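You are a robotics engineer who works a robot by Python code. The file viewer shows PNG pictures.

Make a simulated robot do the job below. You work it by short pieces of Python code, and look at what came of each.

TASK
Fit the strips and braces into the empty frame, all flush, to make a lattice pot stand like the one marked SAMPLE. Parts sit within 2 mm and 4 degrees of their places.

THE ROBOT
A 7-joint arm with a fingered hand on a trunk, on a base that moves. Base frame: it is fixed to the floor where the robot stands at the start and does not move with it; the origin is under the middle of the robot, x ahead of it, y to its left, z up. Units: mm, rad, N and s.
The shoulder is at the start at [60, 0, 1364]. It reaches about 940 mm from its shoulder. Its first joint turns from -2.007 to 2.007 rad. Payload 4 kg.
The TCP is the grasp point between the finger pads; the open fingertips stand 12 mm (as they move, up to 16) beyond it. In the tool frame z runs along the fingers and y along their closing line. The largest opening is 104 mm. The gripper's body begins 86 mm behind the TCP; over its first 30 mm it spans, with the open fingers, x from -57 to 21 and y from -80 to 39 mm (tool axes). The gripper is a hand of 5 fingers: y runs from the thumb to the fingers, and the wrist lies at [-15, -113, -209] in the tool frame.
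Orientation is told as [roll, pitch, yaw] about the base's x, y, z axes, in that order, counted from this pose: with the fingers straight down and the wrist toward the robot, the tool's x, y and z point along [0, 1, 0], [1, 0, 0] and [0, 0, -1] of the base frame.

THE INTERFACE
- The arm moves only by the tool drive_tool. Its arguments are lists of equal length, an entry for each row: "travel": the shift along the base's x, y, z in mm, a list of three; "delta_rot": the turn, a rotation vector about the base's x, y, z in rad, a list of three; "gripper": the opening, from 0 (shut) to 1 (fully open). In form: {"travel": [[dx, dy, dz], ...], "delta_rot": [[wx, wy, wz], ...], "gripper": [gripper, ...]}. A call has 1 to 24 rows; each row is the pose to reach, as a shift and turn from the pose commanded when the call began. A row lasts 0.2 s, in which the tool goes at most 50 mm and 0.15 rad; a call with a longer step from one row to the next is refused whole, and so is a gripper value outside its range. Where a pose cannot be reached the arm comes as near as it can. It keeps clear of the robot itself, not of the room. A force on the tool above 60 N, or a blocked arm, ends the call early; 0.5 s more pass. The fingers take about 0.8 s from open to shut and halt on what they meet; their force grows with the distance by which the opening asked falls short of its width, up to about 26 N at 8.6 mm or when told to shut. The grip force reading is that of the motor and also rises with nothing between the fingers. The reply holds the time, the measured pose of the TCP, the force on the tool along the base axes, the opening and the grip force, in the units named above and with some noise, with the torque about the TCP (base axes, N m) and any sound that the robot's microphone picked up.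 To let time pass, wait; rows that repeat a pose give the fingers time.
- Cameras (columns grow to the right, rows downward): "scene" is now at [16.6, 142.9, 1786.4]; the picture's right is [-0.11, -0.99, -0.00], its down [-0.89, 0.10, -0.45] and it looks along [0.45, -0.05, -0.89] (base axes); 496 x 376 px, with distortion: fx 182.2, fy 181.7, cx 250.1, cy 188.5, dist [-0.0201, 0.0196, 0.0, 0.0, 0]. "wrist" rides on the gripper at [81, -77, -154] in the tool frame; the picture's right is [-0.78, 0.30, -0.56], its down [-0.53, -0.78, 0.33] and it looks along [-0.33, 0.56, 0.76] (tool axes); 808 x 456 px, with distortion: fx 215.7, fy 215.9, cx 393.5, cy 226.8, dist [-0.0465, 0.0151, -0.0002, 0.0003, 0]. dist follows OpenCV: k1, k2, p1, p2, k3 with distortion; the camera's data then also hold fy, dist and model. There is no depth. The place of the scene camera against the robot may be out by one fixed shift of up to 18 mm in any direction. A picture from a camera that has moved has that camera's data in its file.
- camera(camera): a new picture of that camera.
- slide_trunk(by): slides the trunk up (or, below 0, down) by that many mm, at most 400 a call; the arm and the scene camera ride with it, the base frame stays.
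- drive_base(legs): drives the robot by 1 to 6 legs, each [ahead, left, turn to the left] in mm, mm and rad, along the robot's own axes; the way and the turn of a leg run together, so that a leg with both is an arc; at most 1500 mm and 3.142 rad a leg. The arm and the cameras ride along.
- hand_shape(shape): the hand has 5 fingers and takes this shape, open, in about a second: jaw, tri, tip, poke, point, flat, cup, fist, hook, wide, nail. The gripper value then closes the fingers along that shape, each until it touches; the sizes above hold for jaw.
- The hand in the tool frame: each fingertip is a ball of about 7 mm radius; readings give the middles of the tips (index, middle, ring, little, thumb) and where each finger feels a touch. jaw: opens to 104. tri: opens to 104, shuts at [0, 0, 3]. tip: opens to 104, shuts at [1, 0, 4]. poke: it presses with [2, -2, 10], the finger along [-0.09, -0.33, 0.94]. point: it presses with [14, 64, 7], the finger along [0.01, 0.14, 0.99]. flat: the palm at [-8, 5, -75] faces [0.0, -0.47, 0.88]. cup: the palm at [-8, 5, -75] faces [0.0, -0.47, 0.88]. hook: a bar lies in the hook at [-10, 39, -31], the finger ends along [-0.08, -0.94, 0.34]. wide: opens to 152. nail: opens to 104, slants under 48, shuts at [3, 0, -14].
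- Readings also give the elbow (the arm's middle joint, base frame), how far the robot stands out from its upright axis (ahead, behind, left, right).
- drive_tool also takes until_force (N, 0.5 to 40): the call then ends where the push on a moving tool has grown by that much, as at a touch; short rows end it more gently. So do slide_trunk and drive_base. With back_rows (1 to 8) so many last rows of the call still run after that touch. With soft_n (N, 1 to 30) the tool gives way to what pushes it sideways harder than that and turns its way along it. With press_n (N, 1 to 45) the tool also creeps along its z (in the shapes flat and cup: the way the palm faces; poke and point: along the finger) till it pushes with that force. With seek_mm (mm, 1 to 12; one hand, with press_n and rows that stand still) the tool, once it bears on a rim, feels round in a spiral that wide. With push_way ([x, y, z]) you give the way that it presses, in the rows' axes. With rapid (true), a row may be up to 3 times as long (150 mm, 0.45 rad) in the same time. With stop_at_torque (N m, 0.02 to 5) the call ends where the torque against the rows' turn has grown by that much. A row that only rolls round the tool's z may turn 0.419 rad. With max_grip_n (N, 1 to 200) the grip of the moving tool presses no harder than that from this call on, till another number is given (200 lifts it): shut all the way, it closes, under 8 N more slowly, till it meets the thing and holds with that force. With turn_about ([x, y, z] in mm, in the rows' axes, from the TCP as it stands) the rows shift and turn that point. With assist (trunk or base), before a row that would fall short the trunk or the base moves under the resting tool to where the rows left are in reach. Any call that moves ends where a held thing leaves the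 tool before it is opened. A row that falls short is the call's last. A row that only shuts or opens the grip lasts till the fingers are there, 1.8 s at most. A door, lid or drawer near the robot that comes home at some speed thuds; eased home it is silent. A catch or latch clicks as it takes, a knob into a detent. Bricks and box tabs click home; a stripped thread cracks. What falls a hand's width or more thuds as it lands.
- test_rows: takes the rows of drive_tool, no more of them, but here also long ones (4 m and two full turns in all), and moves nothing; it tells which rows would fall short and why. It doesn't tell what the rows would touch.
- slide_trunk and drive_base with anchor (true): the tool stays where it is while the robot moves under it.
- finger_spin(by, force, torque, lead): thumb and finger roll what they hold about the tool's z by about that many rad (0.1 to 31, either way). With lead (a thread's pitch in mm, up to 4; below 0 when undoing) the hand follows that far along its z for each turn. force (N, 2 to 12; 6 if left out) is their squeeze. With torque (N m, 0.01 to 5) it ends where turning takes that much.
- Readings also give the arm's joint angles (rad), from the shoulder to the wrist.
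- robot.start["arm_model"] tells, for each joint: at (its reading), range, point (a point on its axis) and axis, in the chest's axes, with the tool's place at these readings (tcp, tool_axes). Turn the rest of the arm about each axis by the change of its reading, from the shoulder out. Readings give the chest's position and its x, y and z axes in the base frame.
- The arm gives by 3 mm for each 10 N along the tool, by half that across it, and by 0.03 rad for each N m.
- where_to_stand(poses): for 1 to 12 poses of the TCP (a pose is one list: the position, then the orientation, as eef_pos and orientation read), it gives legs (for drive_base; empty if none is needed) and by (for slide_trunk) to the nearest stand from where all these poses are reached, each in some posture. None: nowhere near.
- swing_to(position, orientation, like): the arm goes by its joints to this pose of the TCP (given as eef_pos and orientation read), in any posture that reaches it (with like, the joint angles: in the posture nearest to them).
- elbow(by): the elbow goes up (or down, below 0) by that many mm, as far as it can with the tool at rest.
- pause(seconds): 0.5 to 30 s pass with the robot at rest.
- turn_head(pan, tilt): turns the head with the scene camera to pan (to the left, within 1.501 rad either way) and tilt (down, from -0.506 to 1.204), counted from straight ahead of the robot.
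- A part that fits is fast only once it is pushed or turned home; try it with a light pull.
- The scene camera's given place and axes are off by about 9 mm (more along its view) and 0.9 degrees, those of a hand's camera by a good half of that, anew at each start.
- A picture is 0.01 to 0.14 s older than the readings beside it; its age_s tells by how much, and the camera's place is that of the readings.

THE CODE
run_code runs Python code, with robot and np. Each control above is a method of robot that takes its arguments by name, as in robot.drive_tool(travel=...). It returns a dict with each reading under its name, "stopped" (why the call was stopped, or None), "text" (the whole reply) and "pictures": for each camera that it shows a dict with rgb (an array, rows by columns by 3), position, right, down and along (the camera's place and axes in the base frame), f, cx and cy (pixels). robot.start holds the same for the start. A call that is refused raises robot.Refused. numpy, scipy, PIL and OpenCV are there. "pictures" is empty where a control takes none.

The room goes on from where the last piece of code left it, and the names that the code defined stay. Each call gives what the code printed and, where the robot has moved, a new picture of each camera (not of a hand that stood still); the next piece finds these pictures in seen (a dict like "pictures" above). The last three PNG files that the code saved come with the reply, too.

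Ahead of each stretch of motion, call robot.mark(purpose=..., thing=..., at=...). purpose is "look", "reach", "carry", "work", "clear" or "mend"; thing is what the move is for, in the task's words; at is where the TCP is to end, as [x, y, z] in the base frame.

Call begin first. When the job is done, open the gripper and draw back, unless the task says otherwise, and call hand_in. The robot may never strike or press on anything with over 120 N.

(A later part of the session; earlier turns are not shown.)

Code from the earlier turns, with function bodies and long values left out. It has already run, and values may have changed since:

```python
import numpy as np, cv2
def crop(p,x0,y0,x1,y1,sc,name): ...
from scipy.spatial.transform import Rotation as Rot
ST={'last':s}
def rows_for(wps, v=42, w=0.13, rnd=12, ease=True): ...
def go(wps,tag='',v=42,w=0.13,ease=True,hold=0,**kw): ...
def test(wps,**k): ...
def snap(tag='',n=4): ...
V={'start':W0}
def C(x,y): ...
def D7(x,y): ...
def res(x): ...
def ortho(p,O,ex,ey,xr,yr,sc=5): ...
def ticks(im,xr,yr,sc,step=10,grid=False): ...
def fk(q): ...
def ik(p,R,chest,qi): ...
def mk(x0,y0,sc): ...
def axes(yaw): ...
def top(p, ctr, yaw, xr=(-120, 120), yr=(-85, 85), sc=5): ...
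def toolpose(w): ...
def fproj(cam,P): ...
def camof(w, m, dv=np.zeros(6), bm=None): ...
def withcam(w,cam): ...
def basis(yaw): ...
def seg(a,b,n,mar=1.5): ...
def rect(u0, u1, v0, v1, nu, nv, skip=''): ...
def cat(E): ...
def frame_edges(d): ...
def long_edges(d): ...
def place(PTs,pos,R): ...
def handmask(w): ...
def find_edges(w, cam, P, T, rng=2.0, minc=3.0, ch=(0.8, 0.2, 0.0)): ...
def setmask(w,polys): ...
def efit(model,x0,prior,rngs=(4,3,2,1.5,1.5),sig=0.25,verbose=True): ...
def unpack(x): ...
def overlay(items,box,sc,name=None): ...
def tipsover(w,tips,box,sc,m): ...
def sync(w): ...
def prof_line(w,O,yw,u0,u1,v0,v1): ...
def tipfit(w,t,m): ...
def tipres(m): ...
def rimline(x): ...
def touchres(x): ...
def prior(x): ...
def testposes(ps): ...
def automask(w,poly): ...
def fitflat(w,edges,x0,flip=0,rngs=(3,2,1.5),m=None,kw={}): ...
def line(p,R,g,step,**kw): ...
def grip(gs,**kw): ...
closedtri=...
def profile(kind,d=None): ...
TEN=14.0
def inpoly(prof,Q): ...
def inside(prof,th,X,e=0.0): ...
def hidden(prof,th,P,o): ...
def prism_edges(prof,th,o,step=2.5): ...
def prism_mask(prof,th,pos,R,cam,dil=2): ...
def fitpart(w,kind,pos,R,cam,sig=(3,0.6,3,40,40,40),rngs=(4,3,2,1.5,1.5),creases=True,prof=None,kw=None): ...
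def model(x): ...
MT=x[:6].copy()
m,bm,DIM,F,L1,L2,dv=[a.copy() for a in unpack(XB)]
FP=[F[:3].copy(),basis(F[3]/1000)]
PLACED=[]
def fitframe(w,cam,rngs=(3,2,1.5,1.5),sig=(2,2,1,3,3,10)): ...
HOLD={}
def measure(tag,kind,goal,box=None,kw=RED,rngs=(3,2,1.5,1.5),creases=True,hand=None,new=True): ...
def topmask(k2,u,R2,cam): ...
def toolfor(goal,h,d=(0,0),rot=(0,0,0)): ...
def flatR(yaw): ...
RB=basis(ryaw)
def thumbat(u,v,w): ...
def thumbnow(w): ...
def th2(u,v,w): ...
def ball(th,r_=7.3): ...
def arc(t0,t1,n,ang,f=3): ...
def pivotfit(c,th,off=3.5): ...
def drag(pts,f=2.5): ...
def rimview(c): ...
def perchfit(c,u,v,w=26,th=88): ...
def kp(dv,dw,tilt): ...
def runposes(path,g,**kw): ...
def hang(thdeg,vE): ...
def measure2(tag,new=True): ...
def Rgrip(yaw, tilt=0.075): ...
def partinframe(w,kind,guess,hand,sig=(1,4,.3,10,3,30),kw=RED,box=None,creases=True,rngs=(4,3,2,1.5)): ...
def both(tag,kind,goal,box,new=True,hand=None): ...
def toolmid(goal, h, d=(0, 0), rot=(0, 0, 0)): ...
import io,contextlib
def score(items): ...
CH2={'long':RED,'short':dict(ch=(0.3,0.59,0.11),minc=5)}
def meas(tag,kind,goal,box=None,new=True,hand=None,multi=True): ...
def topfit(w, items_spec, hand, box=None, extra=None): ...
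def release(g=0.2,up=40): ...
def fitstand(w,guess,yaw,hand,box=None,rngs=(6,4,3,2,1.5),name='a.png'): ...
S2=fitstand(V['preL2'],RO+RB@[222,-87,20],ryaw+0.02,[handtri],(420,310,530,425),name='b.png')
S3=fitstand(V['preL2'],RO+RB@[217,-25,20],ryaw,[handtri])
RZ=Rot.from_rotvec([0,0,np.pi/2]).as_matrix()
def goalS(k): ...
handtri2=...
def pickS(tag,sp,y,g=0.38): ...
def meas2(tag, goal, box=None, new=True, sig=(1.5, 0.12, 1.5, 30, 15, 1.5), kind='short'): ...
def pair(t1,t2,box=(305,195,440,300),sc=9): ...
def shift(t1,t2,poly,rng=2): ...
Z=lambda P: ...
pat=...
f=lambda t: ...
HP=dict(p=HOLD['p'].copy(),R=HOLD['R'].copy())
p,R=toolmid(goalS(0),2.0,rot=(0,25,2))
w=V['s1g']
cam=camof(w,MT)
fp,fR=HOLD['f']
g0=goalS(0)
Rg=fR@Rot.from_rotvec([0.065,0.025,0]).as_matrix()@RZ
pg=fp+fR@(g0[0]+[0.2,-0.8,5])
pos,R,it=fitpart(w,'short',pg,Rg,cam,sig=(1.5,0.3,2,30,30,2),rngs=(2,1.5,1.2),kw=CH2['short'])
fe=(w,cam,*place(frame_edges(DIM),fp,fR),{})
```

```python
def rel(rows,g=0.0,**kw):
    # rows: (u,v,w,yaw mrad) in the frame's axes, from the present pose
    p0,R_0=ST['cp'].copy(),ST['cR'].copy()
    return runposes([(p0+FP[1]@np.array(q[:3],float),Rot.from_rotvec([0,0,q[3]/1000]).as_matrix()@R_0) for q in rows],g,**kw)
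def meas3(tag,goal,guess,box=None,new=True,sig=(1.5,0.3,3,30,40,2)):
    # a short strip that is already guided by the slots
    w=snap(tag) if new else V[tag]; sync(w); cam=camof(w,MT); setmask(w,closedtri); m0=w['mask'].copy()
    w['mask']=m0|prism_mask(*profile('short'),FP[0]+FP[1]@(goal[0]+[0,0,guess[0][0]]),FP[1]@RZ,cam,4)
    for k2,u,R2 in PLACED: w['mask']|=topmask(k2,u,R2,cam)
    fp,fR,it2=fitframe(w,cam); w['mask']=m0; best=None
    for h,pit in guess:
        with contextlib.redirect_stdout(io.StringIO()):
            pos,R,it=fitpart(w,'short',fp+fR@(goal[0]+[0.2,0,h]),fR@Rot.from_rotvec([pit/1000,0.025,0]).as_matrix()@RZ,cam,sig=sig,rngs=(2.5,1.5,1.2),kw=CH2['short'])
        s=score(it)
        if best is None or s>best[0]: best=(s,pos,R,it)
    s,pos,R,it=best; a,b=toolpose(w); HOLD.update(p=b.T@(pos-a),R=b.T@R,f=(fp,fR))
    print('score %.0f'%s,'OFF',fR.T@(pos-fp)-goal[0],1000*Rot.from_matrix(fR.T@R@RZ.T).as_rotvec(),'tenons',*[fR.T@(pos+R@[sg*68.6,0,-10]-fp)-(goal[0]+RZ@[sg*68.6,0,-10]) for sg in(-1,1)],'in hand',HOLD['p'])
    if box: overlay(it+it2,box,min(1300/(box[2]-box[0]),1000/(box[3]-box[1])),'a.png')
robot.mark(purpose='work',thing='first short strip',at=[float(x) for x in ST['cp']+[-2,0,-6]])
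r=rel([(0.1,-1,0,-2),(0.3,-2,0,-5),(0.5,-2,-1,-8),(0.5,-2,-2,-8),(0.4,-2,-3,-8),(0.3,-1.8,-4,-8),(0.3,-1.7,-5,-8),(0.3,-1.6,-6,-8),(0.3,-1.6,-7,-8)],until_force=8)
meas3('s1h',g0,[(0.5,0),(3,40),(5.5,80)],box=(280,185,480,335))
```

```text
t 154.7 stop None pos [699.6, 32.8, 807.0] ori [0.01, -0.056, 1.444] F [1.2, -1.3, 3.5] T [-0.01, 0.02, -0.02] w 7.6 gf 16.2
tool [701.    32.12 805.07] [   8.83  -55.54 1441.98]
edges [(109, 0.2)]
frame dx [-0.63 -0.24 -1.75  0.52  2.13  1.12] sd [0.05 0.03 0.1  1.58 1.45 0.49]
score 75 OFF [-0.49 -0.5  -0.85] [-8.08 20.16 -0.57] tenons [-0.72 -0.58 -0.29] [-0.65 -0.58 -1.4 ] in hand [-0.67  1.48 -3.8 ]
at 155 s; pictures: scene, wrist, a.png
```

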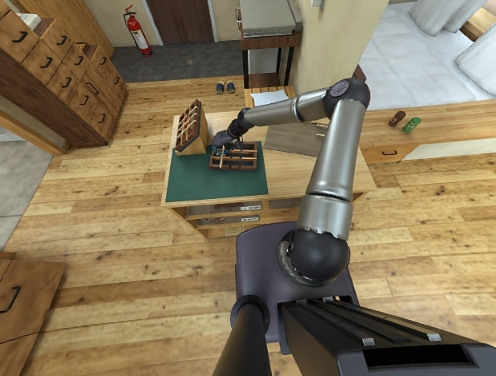

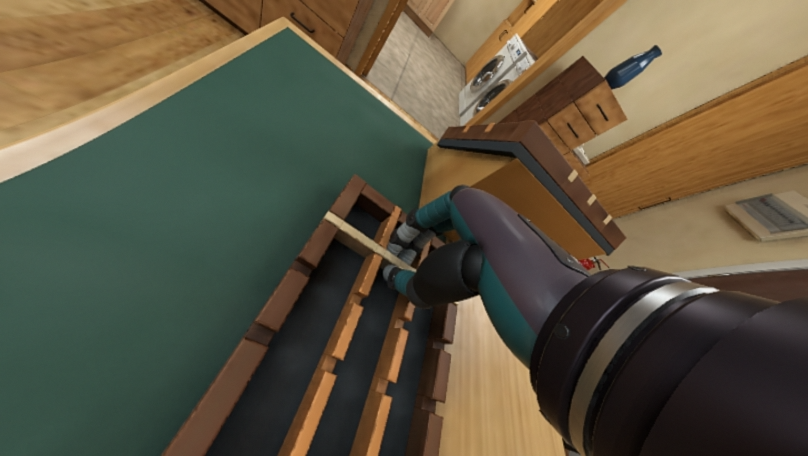

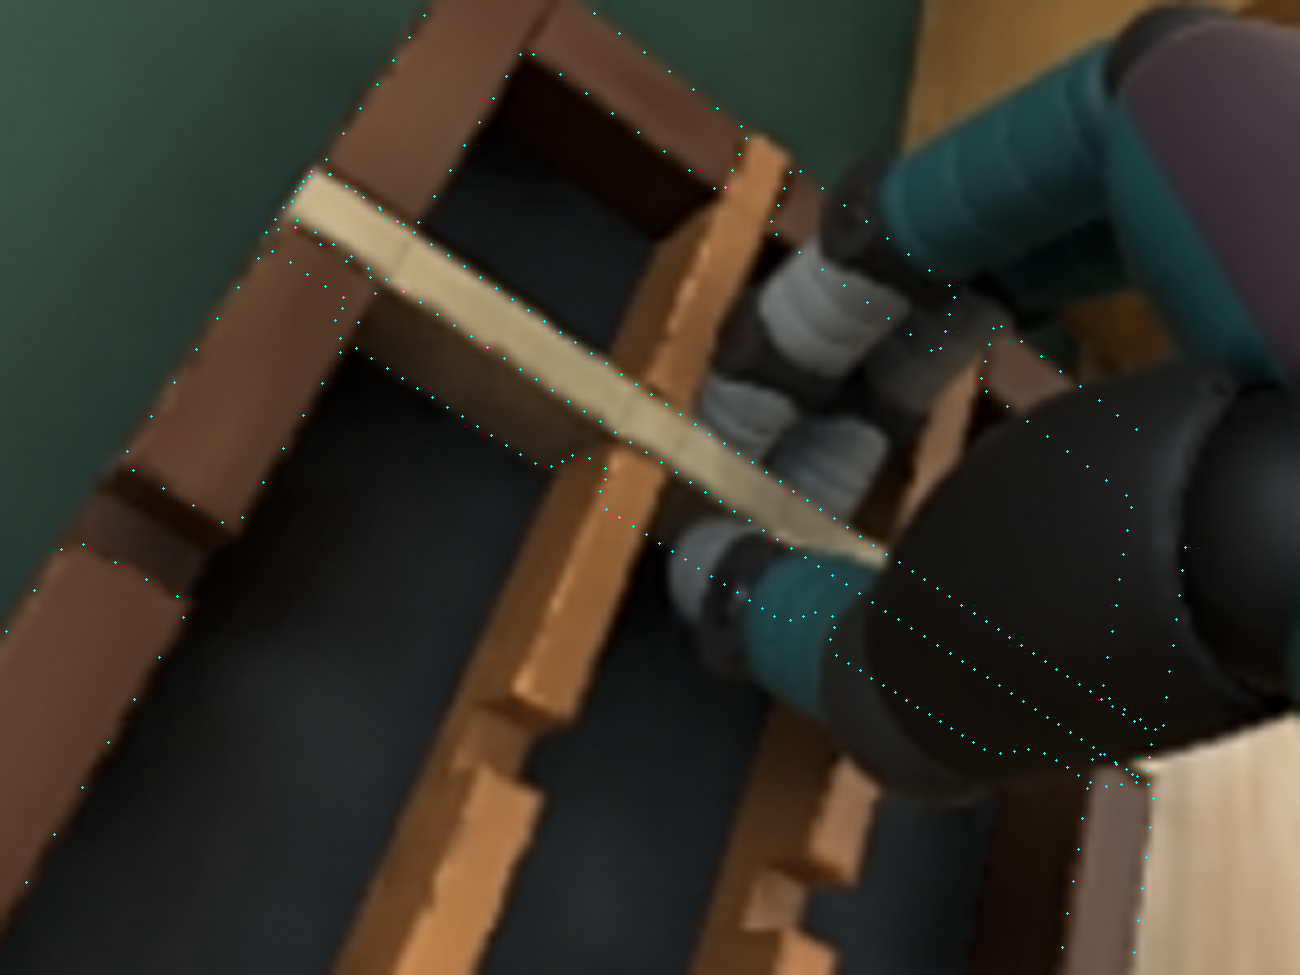

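```python
PLACED.append(('short',g0[0],RZ))
robot.mark(purpose='clear',thing='first short strip',at=[float(x) for x in ST['cp']+[0,0,40]])
r=release(0.2,40)
s2=np.r_[(np.array(S2[0])+RB@[0,4,0])[:2],807.2]; y2=S2[1]-0.008
hov=s2+[0,0,24]
wps=[(np.array([700,-60,875.]),Rgrip(1.0),0.25),(hov+[-5,40,35],Rgrip(y2),0.32),(hov+[0,0,10],Rgrip(y2),0.32,20),(hov,Rgrip(y2),0.32,8)]
print(len(rows_for(wps,45,0.14)['travel'])); t=test(wps,v=45,w=0.14)
```

```text
t 157.3 stop None pos [698.4, 32.8, 844.7] ori [0.011, -0.056, 1.443] F [-0.4, 0.2, 0.0] T [0.02, -0.03, 0.02] w 20.3 gf 0.1
18
every row is in reach
fingertips at the last pose, as now bent (base frame): [[769.0, -506.0, 828.0], [765.0, -522.0, 829.0], [732.0, -530.0, 885.0], [727.0, -540.0, 892.0], [732.0, -504.0, 826.0]]
at 157 s; pictures: scene, wrist
```

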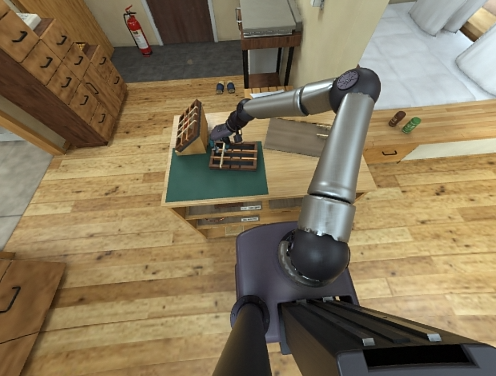

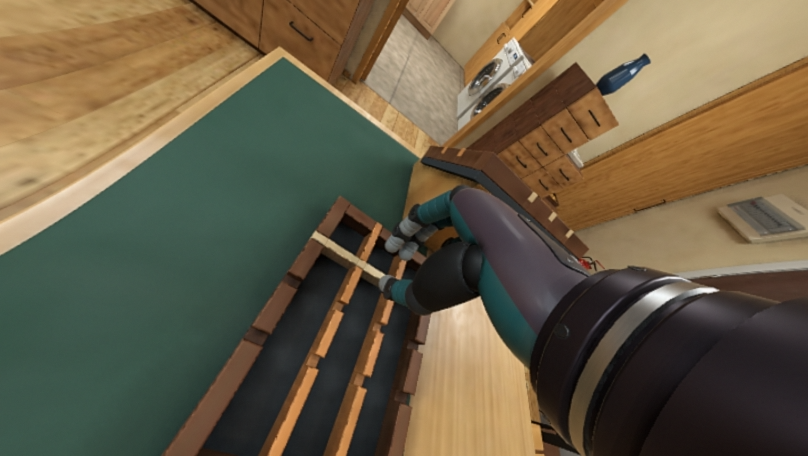

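```python
c=snap('relS1'); sync(c)
robot.mark(purpose='reach',thing='second short strip',at=[float(x) for x in s2-[0,0,3]])
r=go(wps,v=45,w=0.14)
c=snap('s2a'); sync(c)
sp,y=fitstand(c,s2,y2,handtri2,(250,150,520,350))
```

```text
tool [699.72  33.23 844.55] [   9.7   -54.89 1445.08]
t 162.0 stop None pos [750.2, -510.1, 831.9] ori [0.0, -0.069, -0.275] F [-0.3, 0.1, 0.7] T [-0.02, 0.01, -0.01] w 30.1 gf 0.0
tool [ 749.7  -510.73  831.87] [  -3.95  -67.79 -275.65]
edges [(81, 0.1), (36, 0.2)]
part dx [ 2.41 -1.12  0.72 19.9  -1.51 -8.86] sd [0.09 0.29 0.53 3.83 2.92 1.83]
[ 748.9  -511.42  807.92] -0.28960571925578227
at 162 s; pictures: scene, wrist, a.png
```

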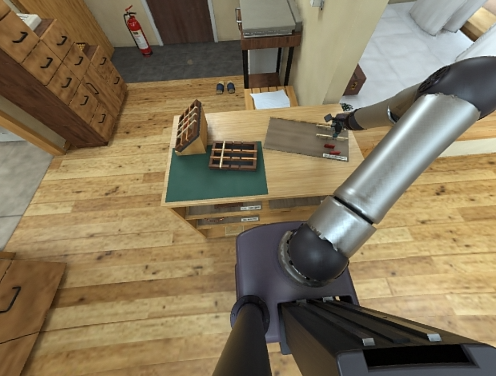

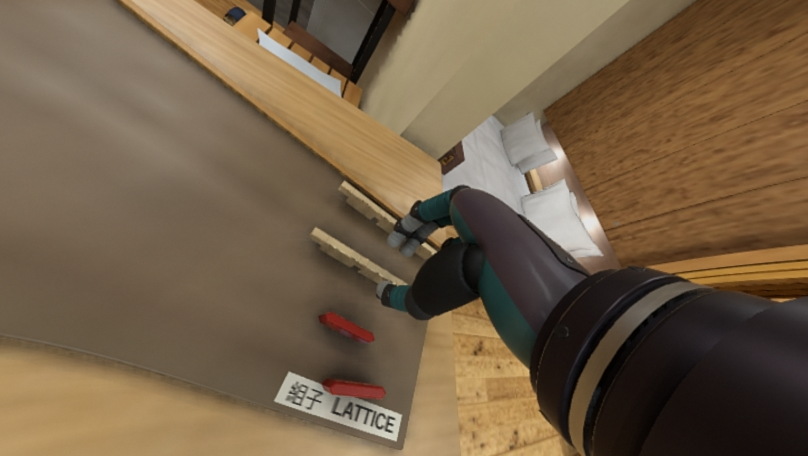

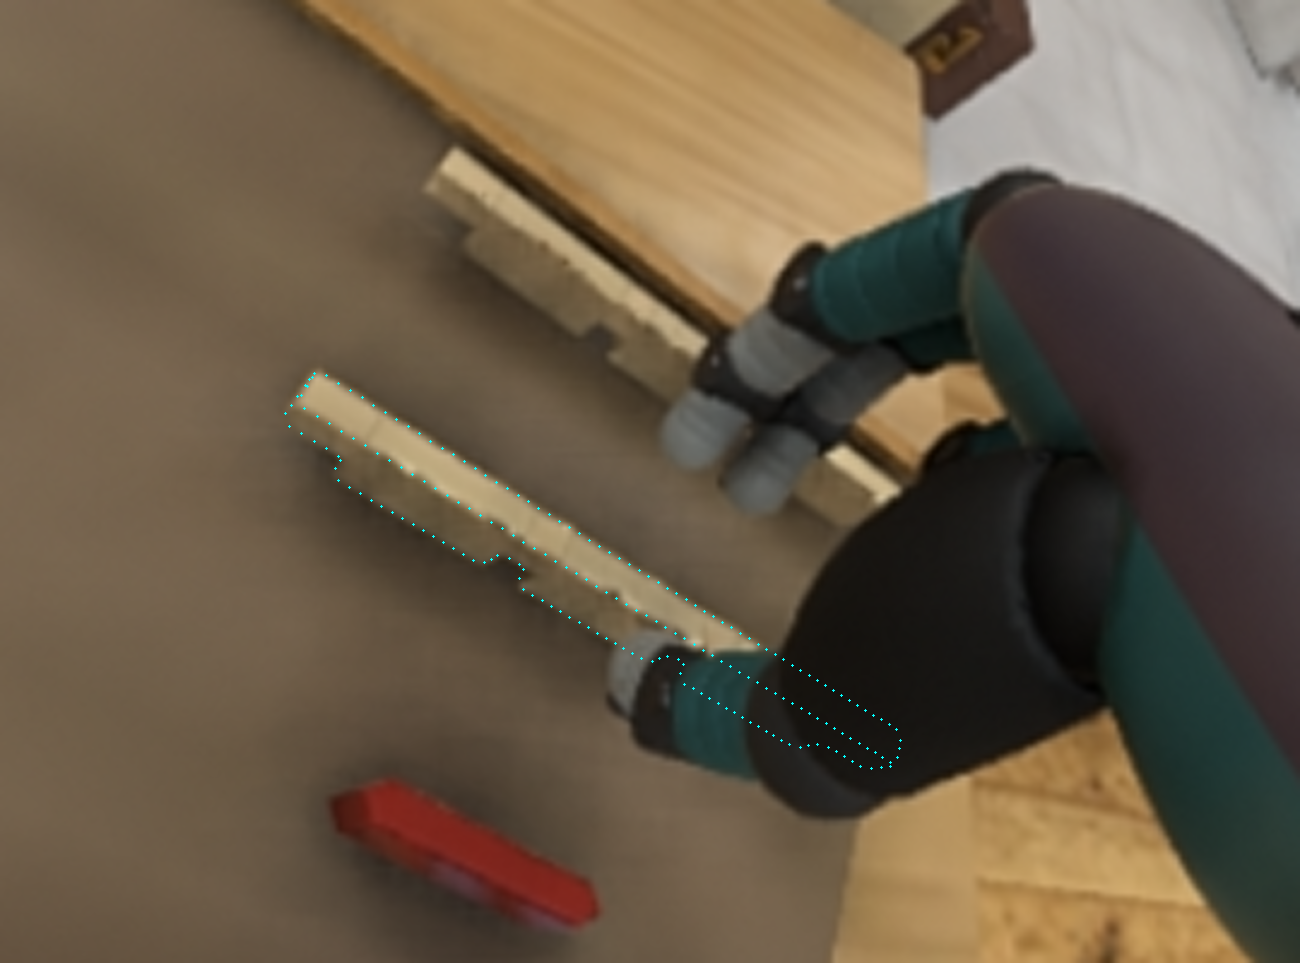

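```python
S3n=fitstand(c,np.r_[(np.array(S3[0])+RB@[2,3,0])[:2],807.5],S3[1]-0.012,handtri2,None)
r,sp2,yy2=pickS('s2',sp,y,g=0.32)
```

```text
edges [(71, 0.18), (31, 0.3)]
part dx [ 0.31  0.78 -0.05 21.08 -2.17  0.44] sd [0.1  0.49 0.55 5.46 2.94 3.44]
[ 810.17 -527.68  807.45] -0.31487174647885074
t 164.0 stop None pos [748.6, -510.5, 803.5] ori [0.003, -0.081, -0.291] F [0.3, -0.4, -0.8] T [0.03, 0.02, -0.02] w 30.1 gf 0.0
tool [ 749.8  -510.94  804.03] [   1.28  -80.23 -291.31]
wanted [ 748.44 -510.87  804.  ] None
edges [(88, 0.11), (39, 0.28)]
part dx [-0.34  0.58  0.54 27.54 -3.12 -0.29] sd [0.08 0.23 0.35 3.61 2.88 2.02]
[ 749.55 -511.26  808.46] -0.28993853442230805
in tool [-0.38  0.2  -4.43]
t 166.0 stop None pos [748.5, -510.4, 803.4] ori [0.003, -0.081, -0.291] F [-0.6, 0.0, -0.3] T [0.0, 0.01, -0.02] w 6.2 gf 15.7
[[8.4, 3.3, 2.6], [-9.6, 4.9, 3.3], None, None, [-0.1, -3.6, 2.6]] [[8.7, 8.3, 4.4], [-9.5, 10.1, 3.1], [-25.3, -6.9, -58.1], [-35.8, -8.1, -64.0], [0.0, -9.3, 2.0]]
tool [ 749.7  -510.86  803.84] [   1.07  -80.19 -291.15]
edges [(73, 0.19), (29, 0.51)]
part dx [ 0.35  0.79  0.07 23.65 -2.44 56.1 ] sd [0.1  0.22 0.32 4.73 2.92 2.3 ]
in hand [-0.78  1.13 -4.61] [18.43 -3.35 57.24]
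at 166 s; pictures: scene, wrist, a.png
```

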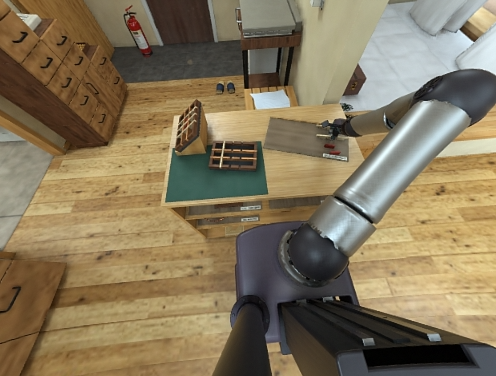

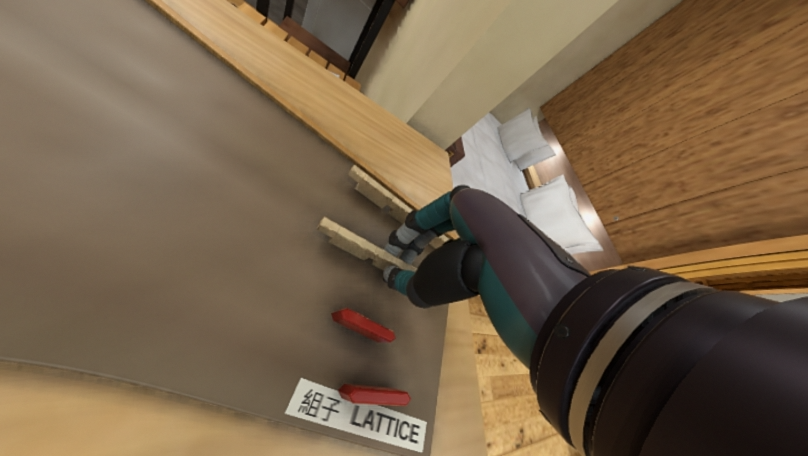

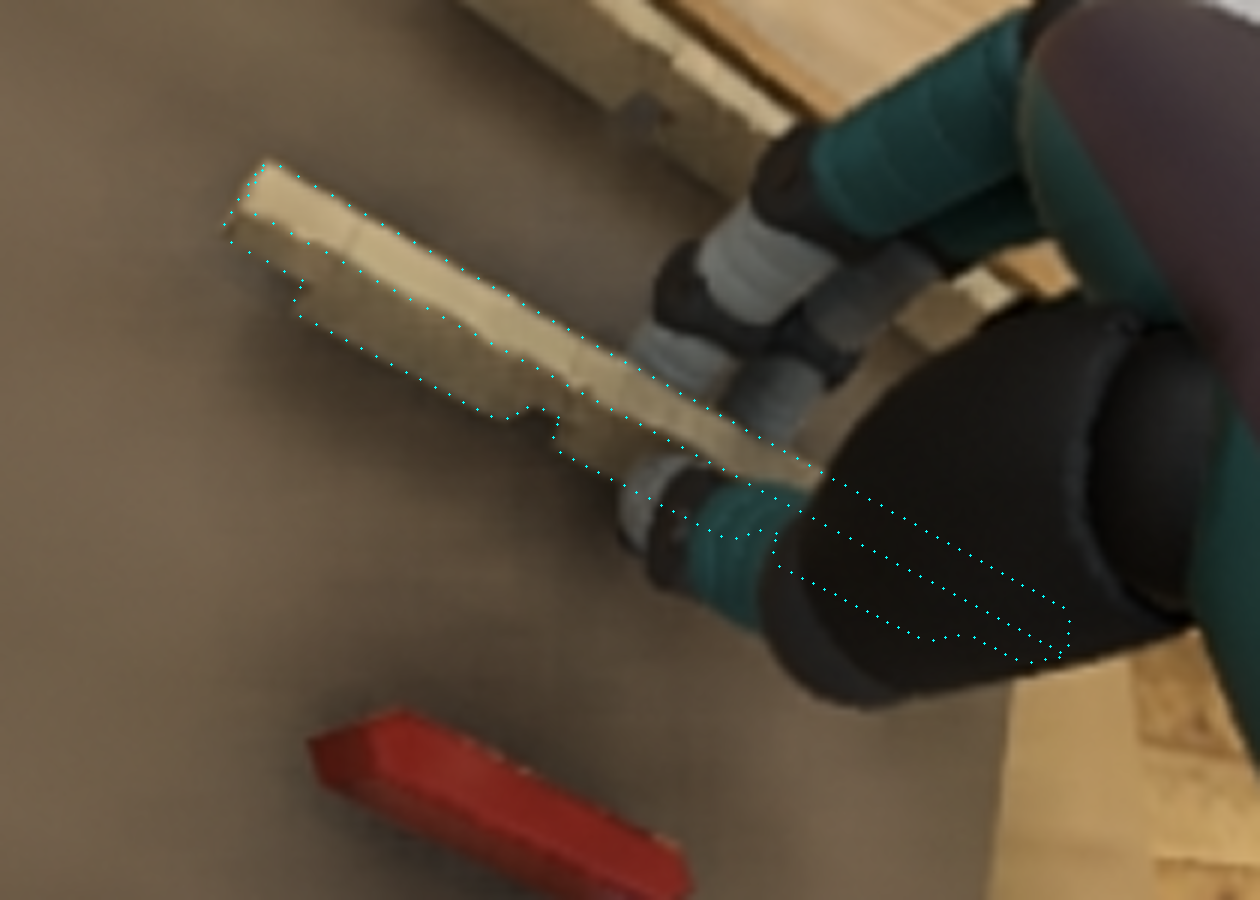

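```python
HOLD['f']=tuple(FP); HP=dict(p=HOLD['p'].copy(),R=HOLD['R'].copy())
g1=goalS(1)
pT,RT=toolmid(g1,26,rot=(0,22,0))
p0=ST['cp'].copy(); R_0=ST['cR']
wps=[(p0+[0,0,30],R_0,0.0,14),(np.array([705,-260,872.]),Rgrip(0.4),0.0),(pT+[0,-3,18],RT,0.0),(pT,RT,0.0,9)]
t=test(wps,v=45,w=0.135); print(len(rows_for(wps,45,0.135)['travel']))
if 'every row' in t['text']:
    robot.mark(purpose='carry',thing='second short strip',at=[float(x) for x in (pT-[0,0,26])])
    r=go(wps,v=45,w=0.135)
    e,er=meas2('s2d',g1,box=(260,170,480,340),sig=(1.5,0.2,1.5,30,3,30))
```

```text
every row is in reach
fingertips at the last pose, as now bent (base frame): [[687.0, -2.0, 829.0], [705.0, -4.0, 830.0], [716.0, -28.0, 889.0], [727.0, -32.0, 895.0], [692.0, -20.0, 830.0]]
19
t 170.8 stop None pos [693.1, -12.4, 831.9] ori [0.008, -0.082, 1.345] F [-0.7, 0.5, -0.3] T [0.0, 0.02, 0.02] w 5.8 gf 16.5
tool [693.68 -11.1  831.6 ] [   7.61  -82.24 1346.98]
edges [(154, 0.2)]
frame dx [-0.89 -1.42  0.42 -1.12  1.34  0.87] sd [0.03 0.04 0.08 1.42 1.   0.42]
score 0 OFF [ 0.45 -0.36 24.69] rot [ -1.5   15.08 -11.76] | tenons [-0.51 -0.37 24.8 ] [ 1.11 -0.38 24.58] | moved in hand [ 0.8  -0.19 -0.27] [-9.59 -0.66 -4.79]
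at 171 s; pictures: scene, wrist, a.png
```

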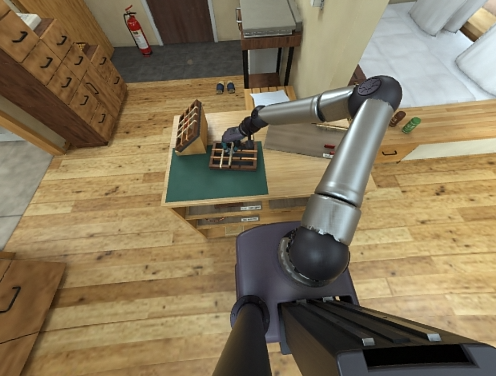

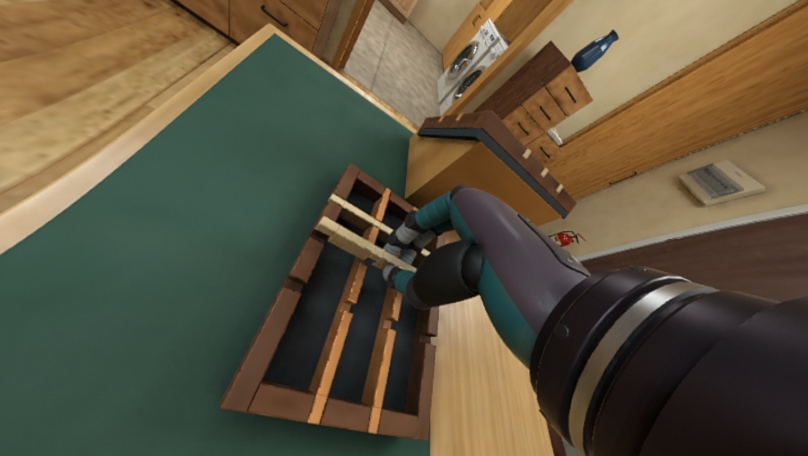

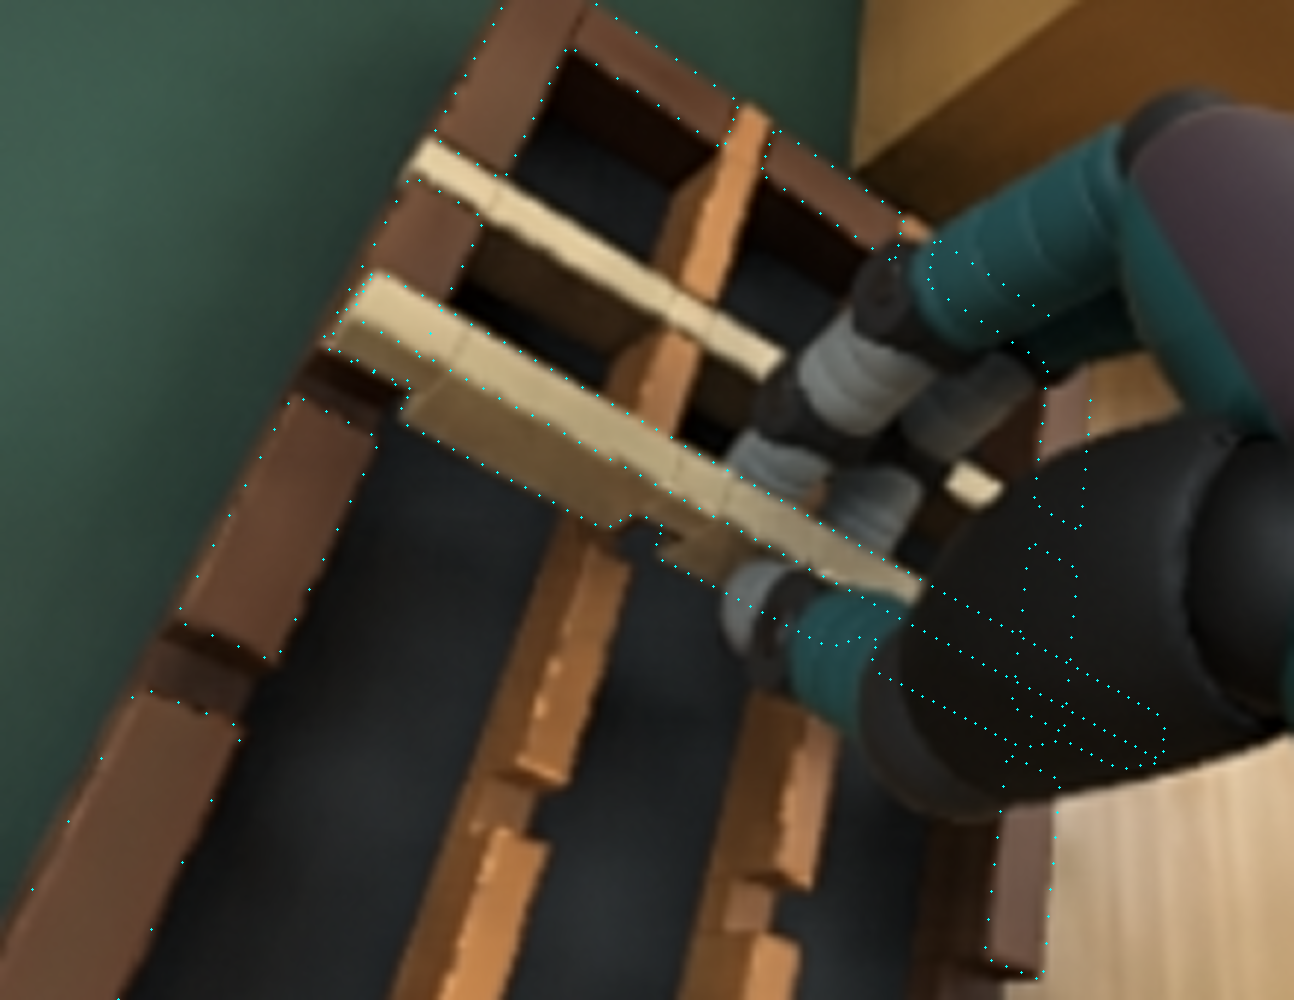

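```python
HP=dict(p=HOLD['p'].copy(),R=HOLD['R'].copy())
p,R=toolmid(g1,12.3,rot=(0,20,0)); print(p-ST['cp'])
r=line(p,R,0.0,1.6,first=2,until_force=3)
e,er=meas2('s2e',g1,box=(260,170,480,340),sig=(1.5,0.2,1.5,30,3,30))
pat['mid']=Z([(885,480),(960,420),(1060,330),(1130,330),(1150,380),(1040,460),(1030,500),(960,490)])
def fing(a,b): print(*[(k,shift(a,b,pat[k],1)) for k in('index','mid','thumb')])
fing('s2d','s2e')
```

```text
[  0.4    0.23 -12.39]
t 172.8 stop None pos [694.3, -11.1, 819.7] ori [0.009, -0.08, 1.362] F [0.1, 0.0, 0.0] T [-0.02, -0.04, 0.02] w 5.8 gf 16.1
tool [695.87 -10.95 819.9 ] [   9.43  -80.54 1362.49]
edges [(150, 0.2)]
frame dx [-0.96  0.3   0.03 -1.25 -3.36  1.35] sd [0.03 0.04 0.08 1.34 0.99 0.4 ]
score 0 OFF [ 0.15  0.07 13.3 ] rot [-2.18 21.46  0.36] | tenons [-0.04  0.05 13.45] [-0.09  0.05 13.15] | moved in hand [ 0.   -0.06  0.12] [ 3.33 -1.25 -3.04]
('index', array([ 0.99, -0.2 , -0.1 ])) ('mid', array([ 0.93, -0.  , -0.  ])) ('thumb', array([ 0.99, -0.  , -0.  ]))
at 173 s; pictures: scene, wrist, a.png
```

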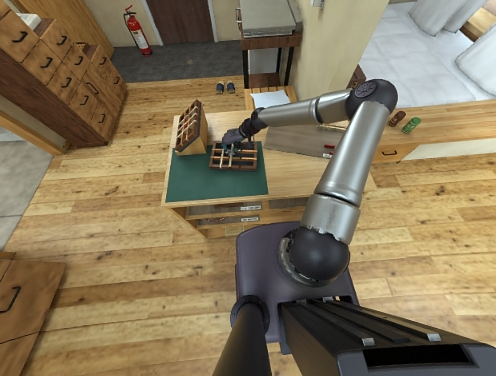

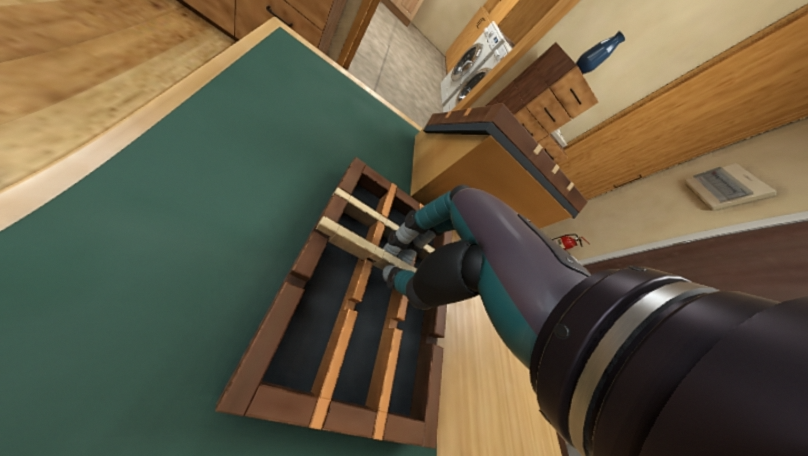

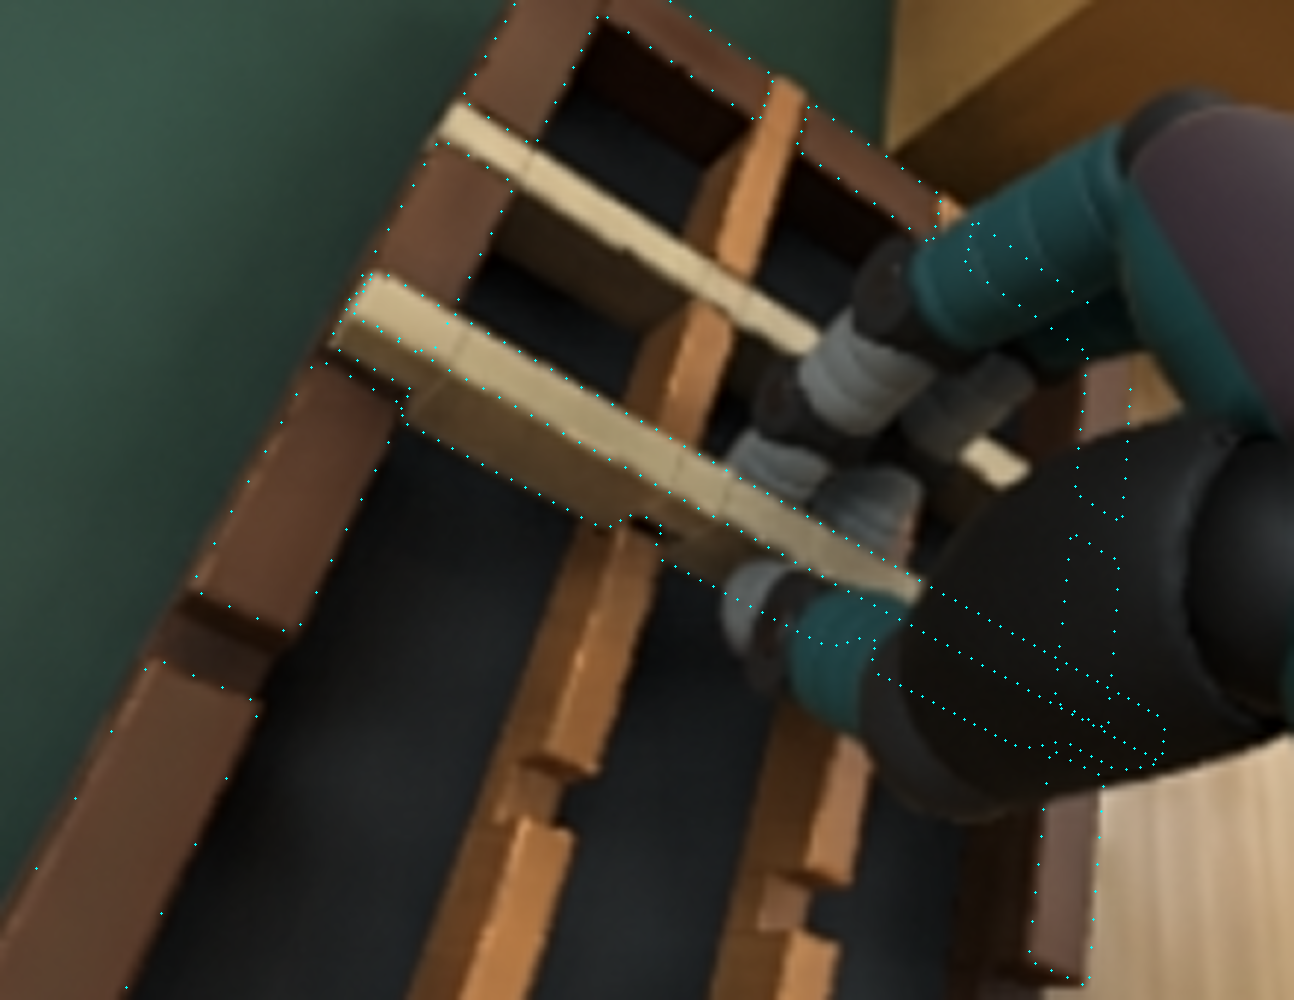

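```python
HP=dict(p=HOLD['p'].copy(),R=HOLD['R'].copy())
p,R=toolmid(g1,-2.5,d=(0,-0.1),rot=(0,21,0)); print(p-ST['cp'])
r=line(p,R,0.0,1.2,first=1,until_force=5)
meas3('s2f',g1,[(0.5,0),(3,40),(5.5,80),(5.5,-80),(10,0)],box=(280,185,480,335))
```

```text
[ -0.2   -0.08 -15.8 ]
t 175.7 stop stopped in row 12: the force on the tool changed by as much as was asked; the commanded pose now lies on the row's line, as far along as the tool got pos [693.4, -11.7, 811.0] ori [0.0, -0.08, 1.363] F [-1.5, -0.1, 1.5] T [-0.01, -0.03, 0.05] w 6.1 gf 15.9
tool [695.81 -10.45 810.9 ] [  -0.98  -81.15 1361.63]
edges [(148, 0.21)]
frame dx [-1.29  0.43 -0.1  -2.29 -0.04 -1.82] sd [0.03 0.04 0.07 1.32 0.92 0.38]
score 79 OFF [ 0.27 -1.09  4.61] [59.31 27.91 -0.32] tenons [-0.08 -0.37  0.57] [ 0.07 -0.61  8.7 ] in hand [ 0.82  0.53 -5.02]
at 176 s; pictures: scene, wrist, a.png
```

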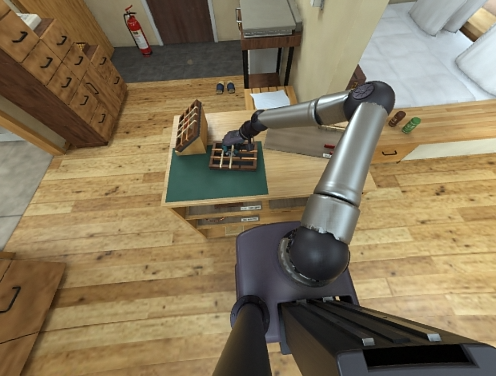

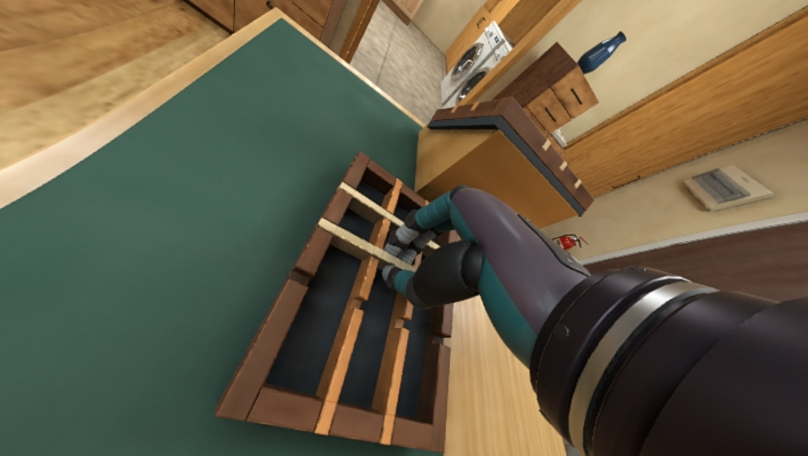

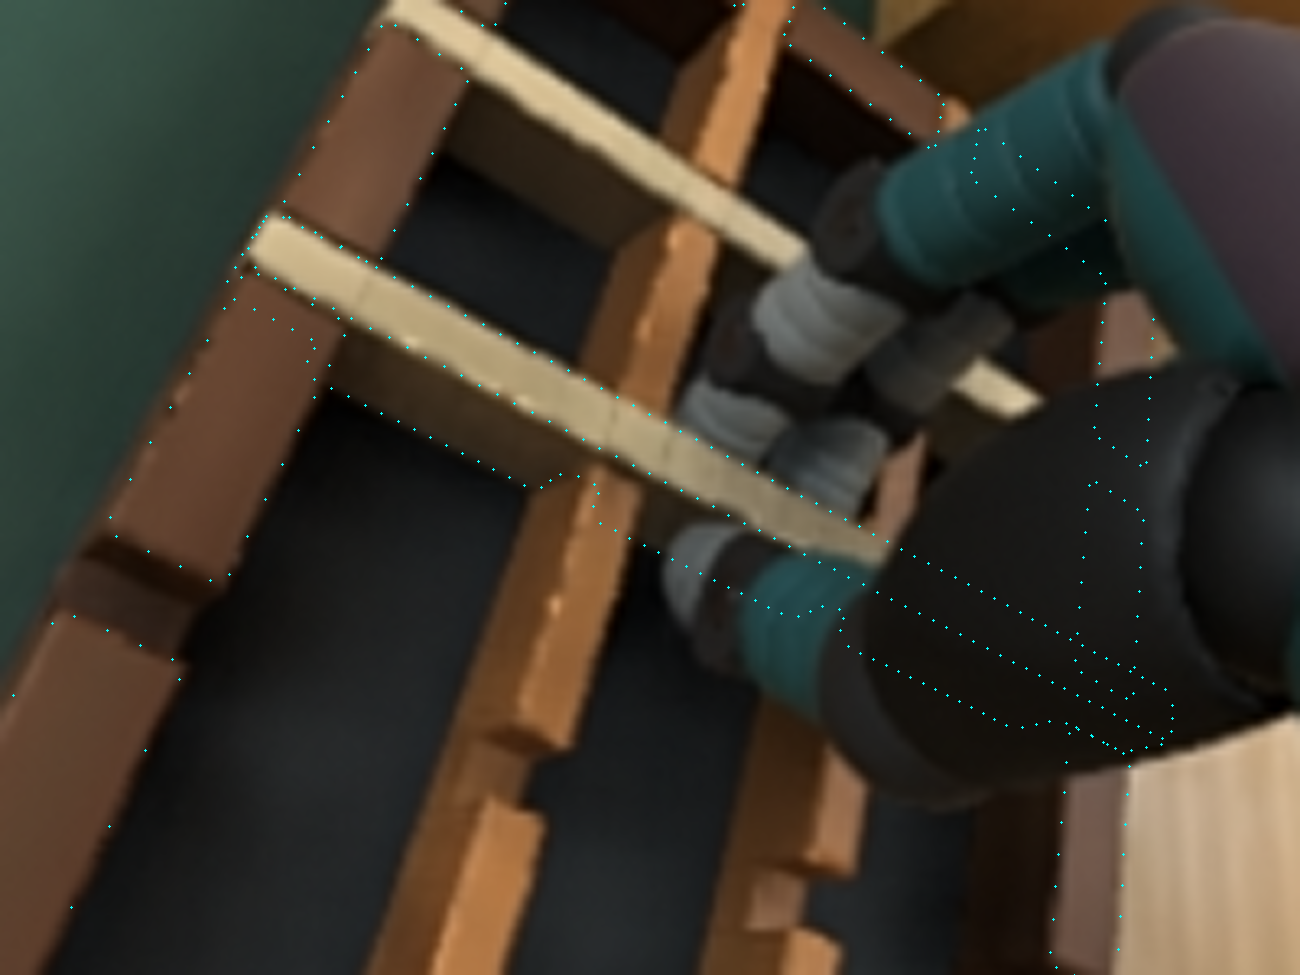

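```python
def hangfit(tag,goal,hn=0.0,hf=9.9):
    w=V[tag]; cam=camof(w,MT); setmask(w,closedtri); m0=w['mask'].copy()
    w['mask']=m0|prism_mask(*profile('short'),FP[0]+FP[1]@(goal[0]+[0,0,5]),FP[1]@RZ,cam,4)
    for k2,u,R2 in PLACED: w['mask']|=topmask(k2,u,R2,cam)
    with contextlib.redirect_stdout(io.StringIO()):
        fp,fR,it2=fitframe(w,cam); w['mask']=m0
        # near tenon's tip stands on the slot floor, far end hangs at its shoulder
        pit=(hf-hn)/(62+75); h=hn+pit*75
        pos,R,it=fitpart(w,'short',fp+fR@(goal[0]+[0.2,-0.8,h]),fR@Rot.from_rotvec([pit,0.025,0]).as_matrix()@RZ,cam,sig=(1.5,1.5,0.05,30,0.5,30),rngs=(2.5,1.5,1.2),kw=CH2['short'])
    print(tag,'score %.0f'%score(it),'OFF',fR.T@(pos-fp)-goal[0],1000*Rot.from_matrix(fR.T@R@RZ.T).as_rotvec(),'tenons',*[fR.T@(pos+R@[sg*68.6,0,-10]-fp)-(goal[0]+RZ@[sg*68.6,0,-10]) for sg in(-1,1)],'far shoulder foot',fR.T@(pos+R@[75.65-TEN,0,-19.5]-fp)-goal[0])
hangfit('s1g',g0); hangfit('s2f',g1); print(TEN)
hangfit('s1g',g0,0,10.5); hangfit('s2f',g1,0.0,9.3)
```

```text
s1g score 74 OFF [ 0.15 -0.99  5.41] [72.33 39.79  5.35] tenons [ 0.02 -0.09  0.48] [-0.51 -0.45 10.4 ] far shoulder foot [-0.87 61.9  -9.57]
s2f score 78 OFF [ 0.71 -1.18  5.38] [72.15 28.04 -7.42] tenons [-0.14 -0.28  0.47] [ 1.01 -0.64 10.35] far shoulder foot [ 0.69 61.71 -9.63]
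14.0
s1g score 74 OFF [ 0.34 -1.01  5.73] [76.68 39.99  3.1 ] tenons [ 0.05 -0.04  0.51] [-0.16 -0.44 11.02] far shoulder foot [-0.53 61.96 -8.97]
s2f score 78 OFF [ 0.52 -1.16  5.06] [67.81 27.97 -4.89] tenons [-0.16 -0.32  0.44] [ 0.64 -0.64  9.73] far shoulder foot [  0.34  61.67 -10.22]
at 176 s; pictures: none, as the robot has not moved
```

```python
robot.mark(purpose='work',thing='second short strip',at=[float(x) for x in ST['cp']+[-1,0,-6]])
r=rel([(-0.2,-0.7,0.3,4),(-0.5,-1.3,0,9),(-0.7,-1.3,-1,12),(-0.7,-1.3,-2,12),(-0.6,-1.3,-3,11),(-0.4,-1.2,-4,9),(-0.3,-1.1,-5,8),(-0.3,-1.0,-6,8),(-0.3,-1.0,-7,8)],until_force=8)
meas3('s2g',g1,[(0.5,0),(3,40),(5.5,80)],box=(280,185,480,335))
```

```text
t 177.7 stop None pos [692.6, -11.2, 806.2] ori [0.0, -0.082, 1.37] F [2.0, -0.7, 5.1] T [-0.03, 0.05, -0.01] w 6.2 gf 15.7
tool [694.48 -10.19 805.07] [  -2.83  -81.42 1371.72]
edges [(140, 0.23)]
frame dx [-0.98 -0.42 -0.5   1.35 -4.27  1.02] sd [0.03 0.04 0.07 1.28 0.97 0.42]
score 70 OFF [ 0.09 -0.56 -0.22] [-3.67 30.01 -1.16] tenons [-0.28 -0.6   0.04] [-0.13 -0.6  -0.47] in hand [-0.19  0.45 -5.58]
at 178 s; pictures: scene, wrist, a.png
```

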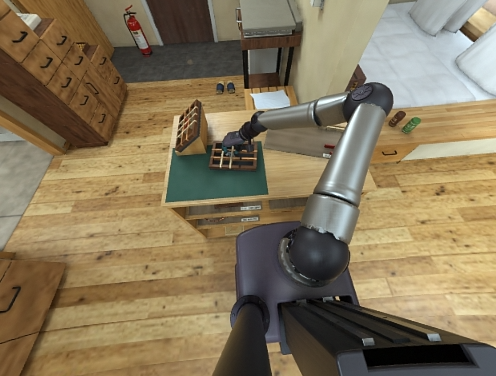

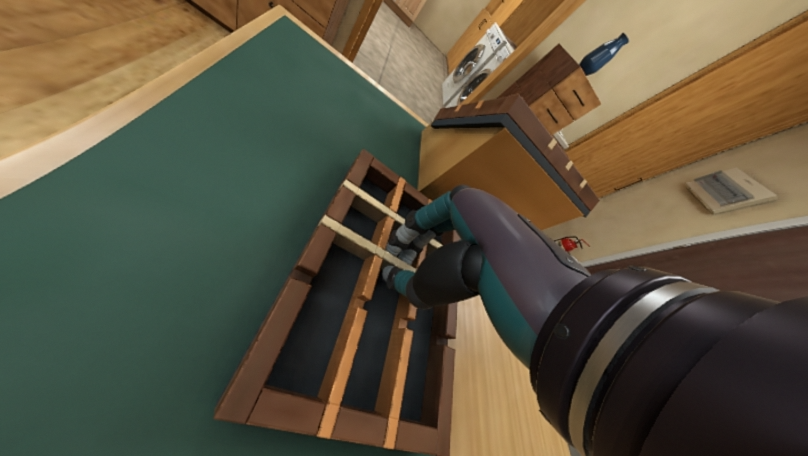

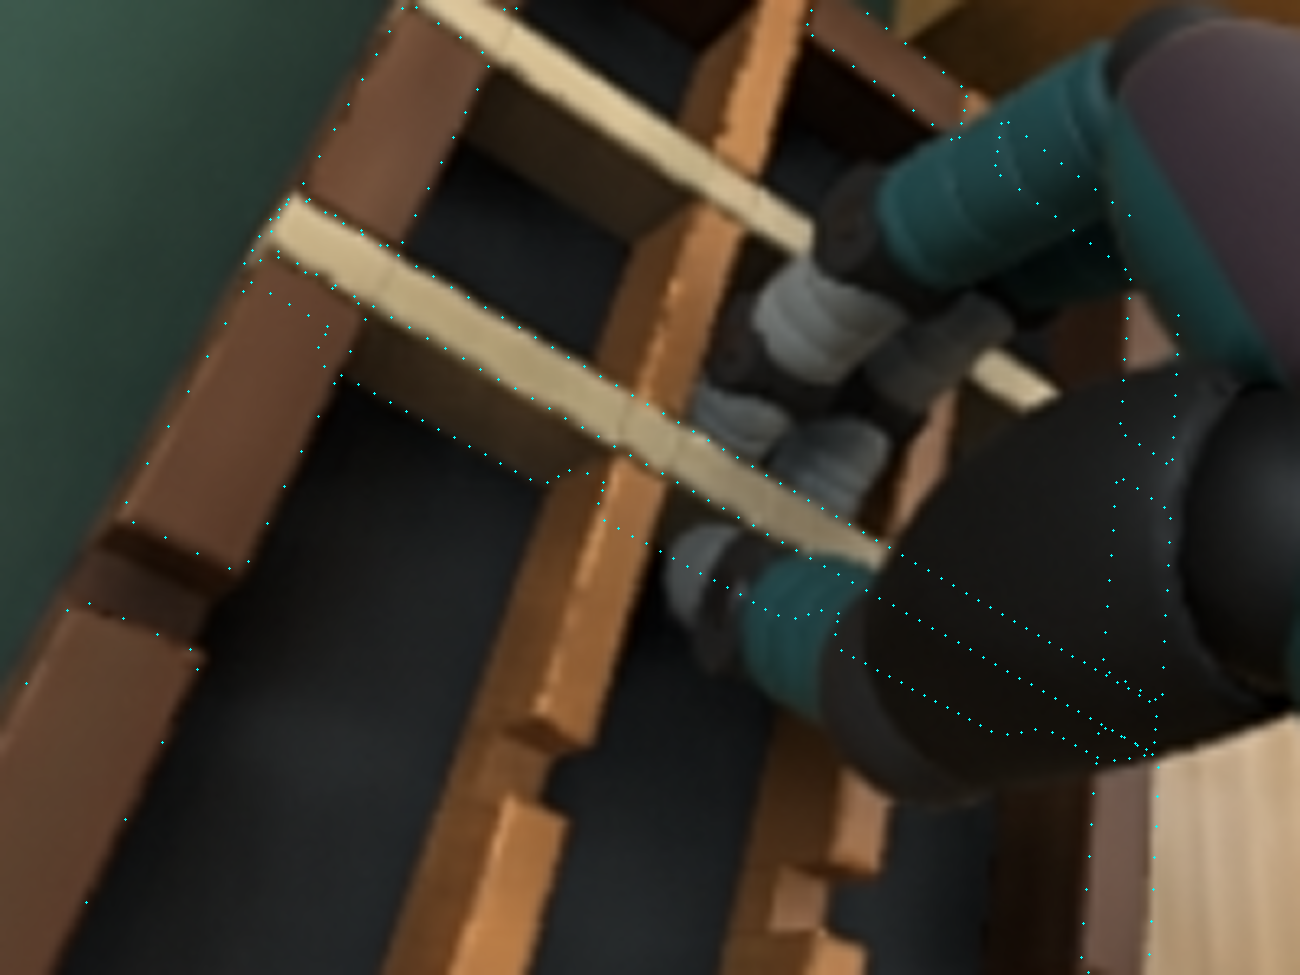

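```python
PLACED.append(('short',g1[0],RZ))
robot.mark(purpose='clear',thing='second short strip',at=[float(x) for x in ST['cp']+[0,0,40]])
r=release(0.2,40)
c=snap('relS2'); sync(c)
s3=np.r_[S3n[0][:2],807.5]; y3=S3n[1]
hov=s3+[0,0,24]
wps=[(np.array([705,-110,875.]),Rgrip(0.95),0.25),(hov+[-10,40,35],Rgrip(y3),0.28),(hov+[0,0,10],Rgrip(y3),0.28,20),(hov,Rgrip(y3),0.28,8)]
print(len(rows_for(wps,45,0.14)['travel'])); t=test(wps,v=45,w=0.14)
if 'every row' in t['text']:
    robot.mark(purpose='reach',thing='third short strip',at=[float(x) for x in s3-[0,0,3]])
    r=go(wps,v=45,w=0.14)
    c=snap('s3a'); sync(c)
    sp,y=fitstand(c,s3,y3,handtri2,(250,150,520,350))
```

```text
t 180.5 stop None pos [695.0, -11.0, 843.2] ori [0.001, -0.081, 1.37] F [-0.3, 0.2, -0.6] T [-0.04, -0.01, 0.02] w 20.8 gf 0.1
tool [696.04 -10.5  843.84] [  -0.76  -80.7  1371.89]
18
every row is in reach
fingertips at the last pose, as now bent (base frame): [[828.0, -525.0, 829.0], [821.0, -542.0, 829.0], [789.0, -549.0, 887.0], [784.0, -559.0, 893.0], [790.0, -522.0, 827.0]]
t 184.9 stop None pos [806.8, -528.8, 831.4] ori [0.005, -0.076, -0.318] F [0.1, -0.3, 0.4] T [0.01, 0.0, 0.04] w 28.0 gf 0.0
tool [ 806.71 -529.87  832.8 ] [   2.39  -76.35 -319.14]
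edges [(89, 0.1), (40, 0.25)]
part dx [-0.34  0.11  0.02 14.55 -1.01 -3.88] sd [0.08 0.28 0.5  3.85 2.92 1.84]
[ 810.39 -527.39  807.52] -0.31875637896855424
at 185 s; pictures: scene, wrist, a.png
```

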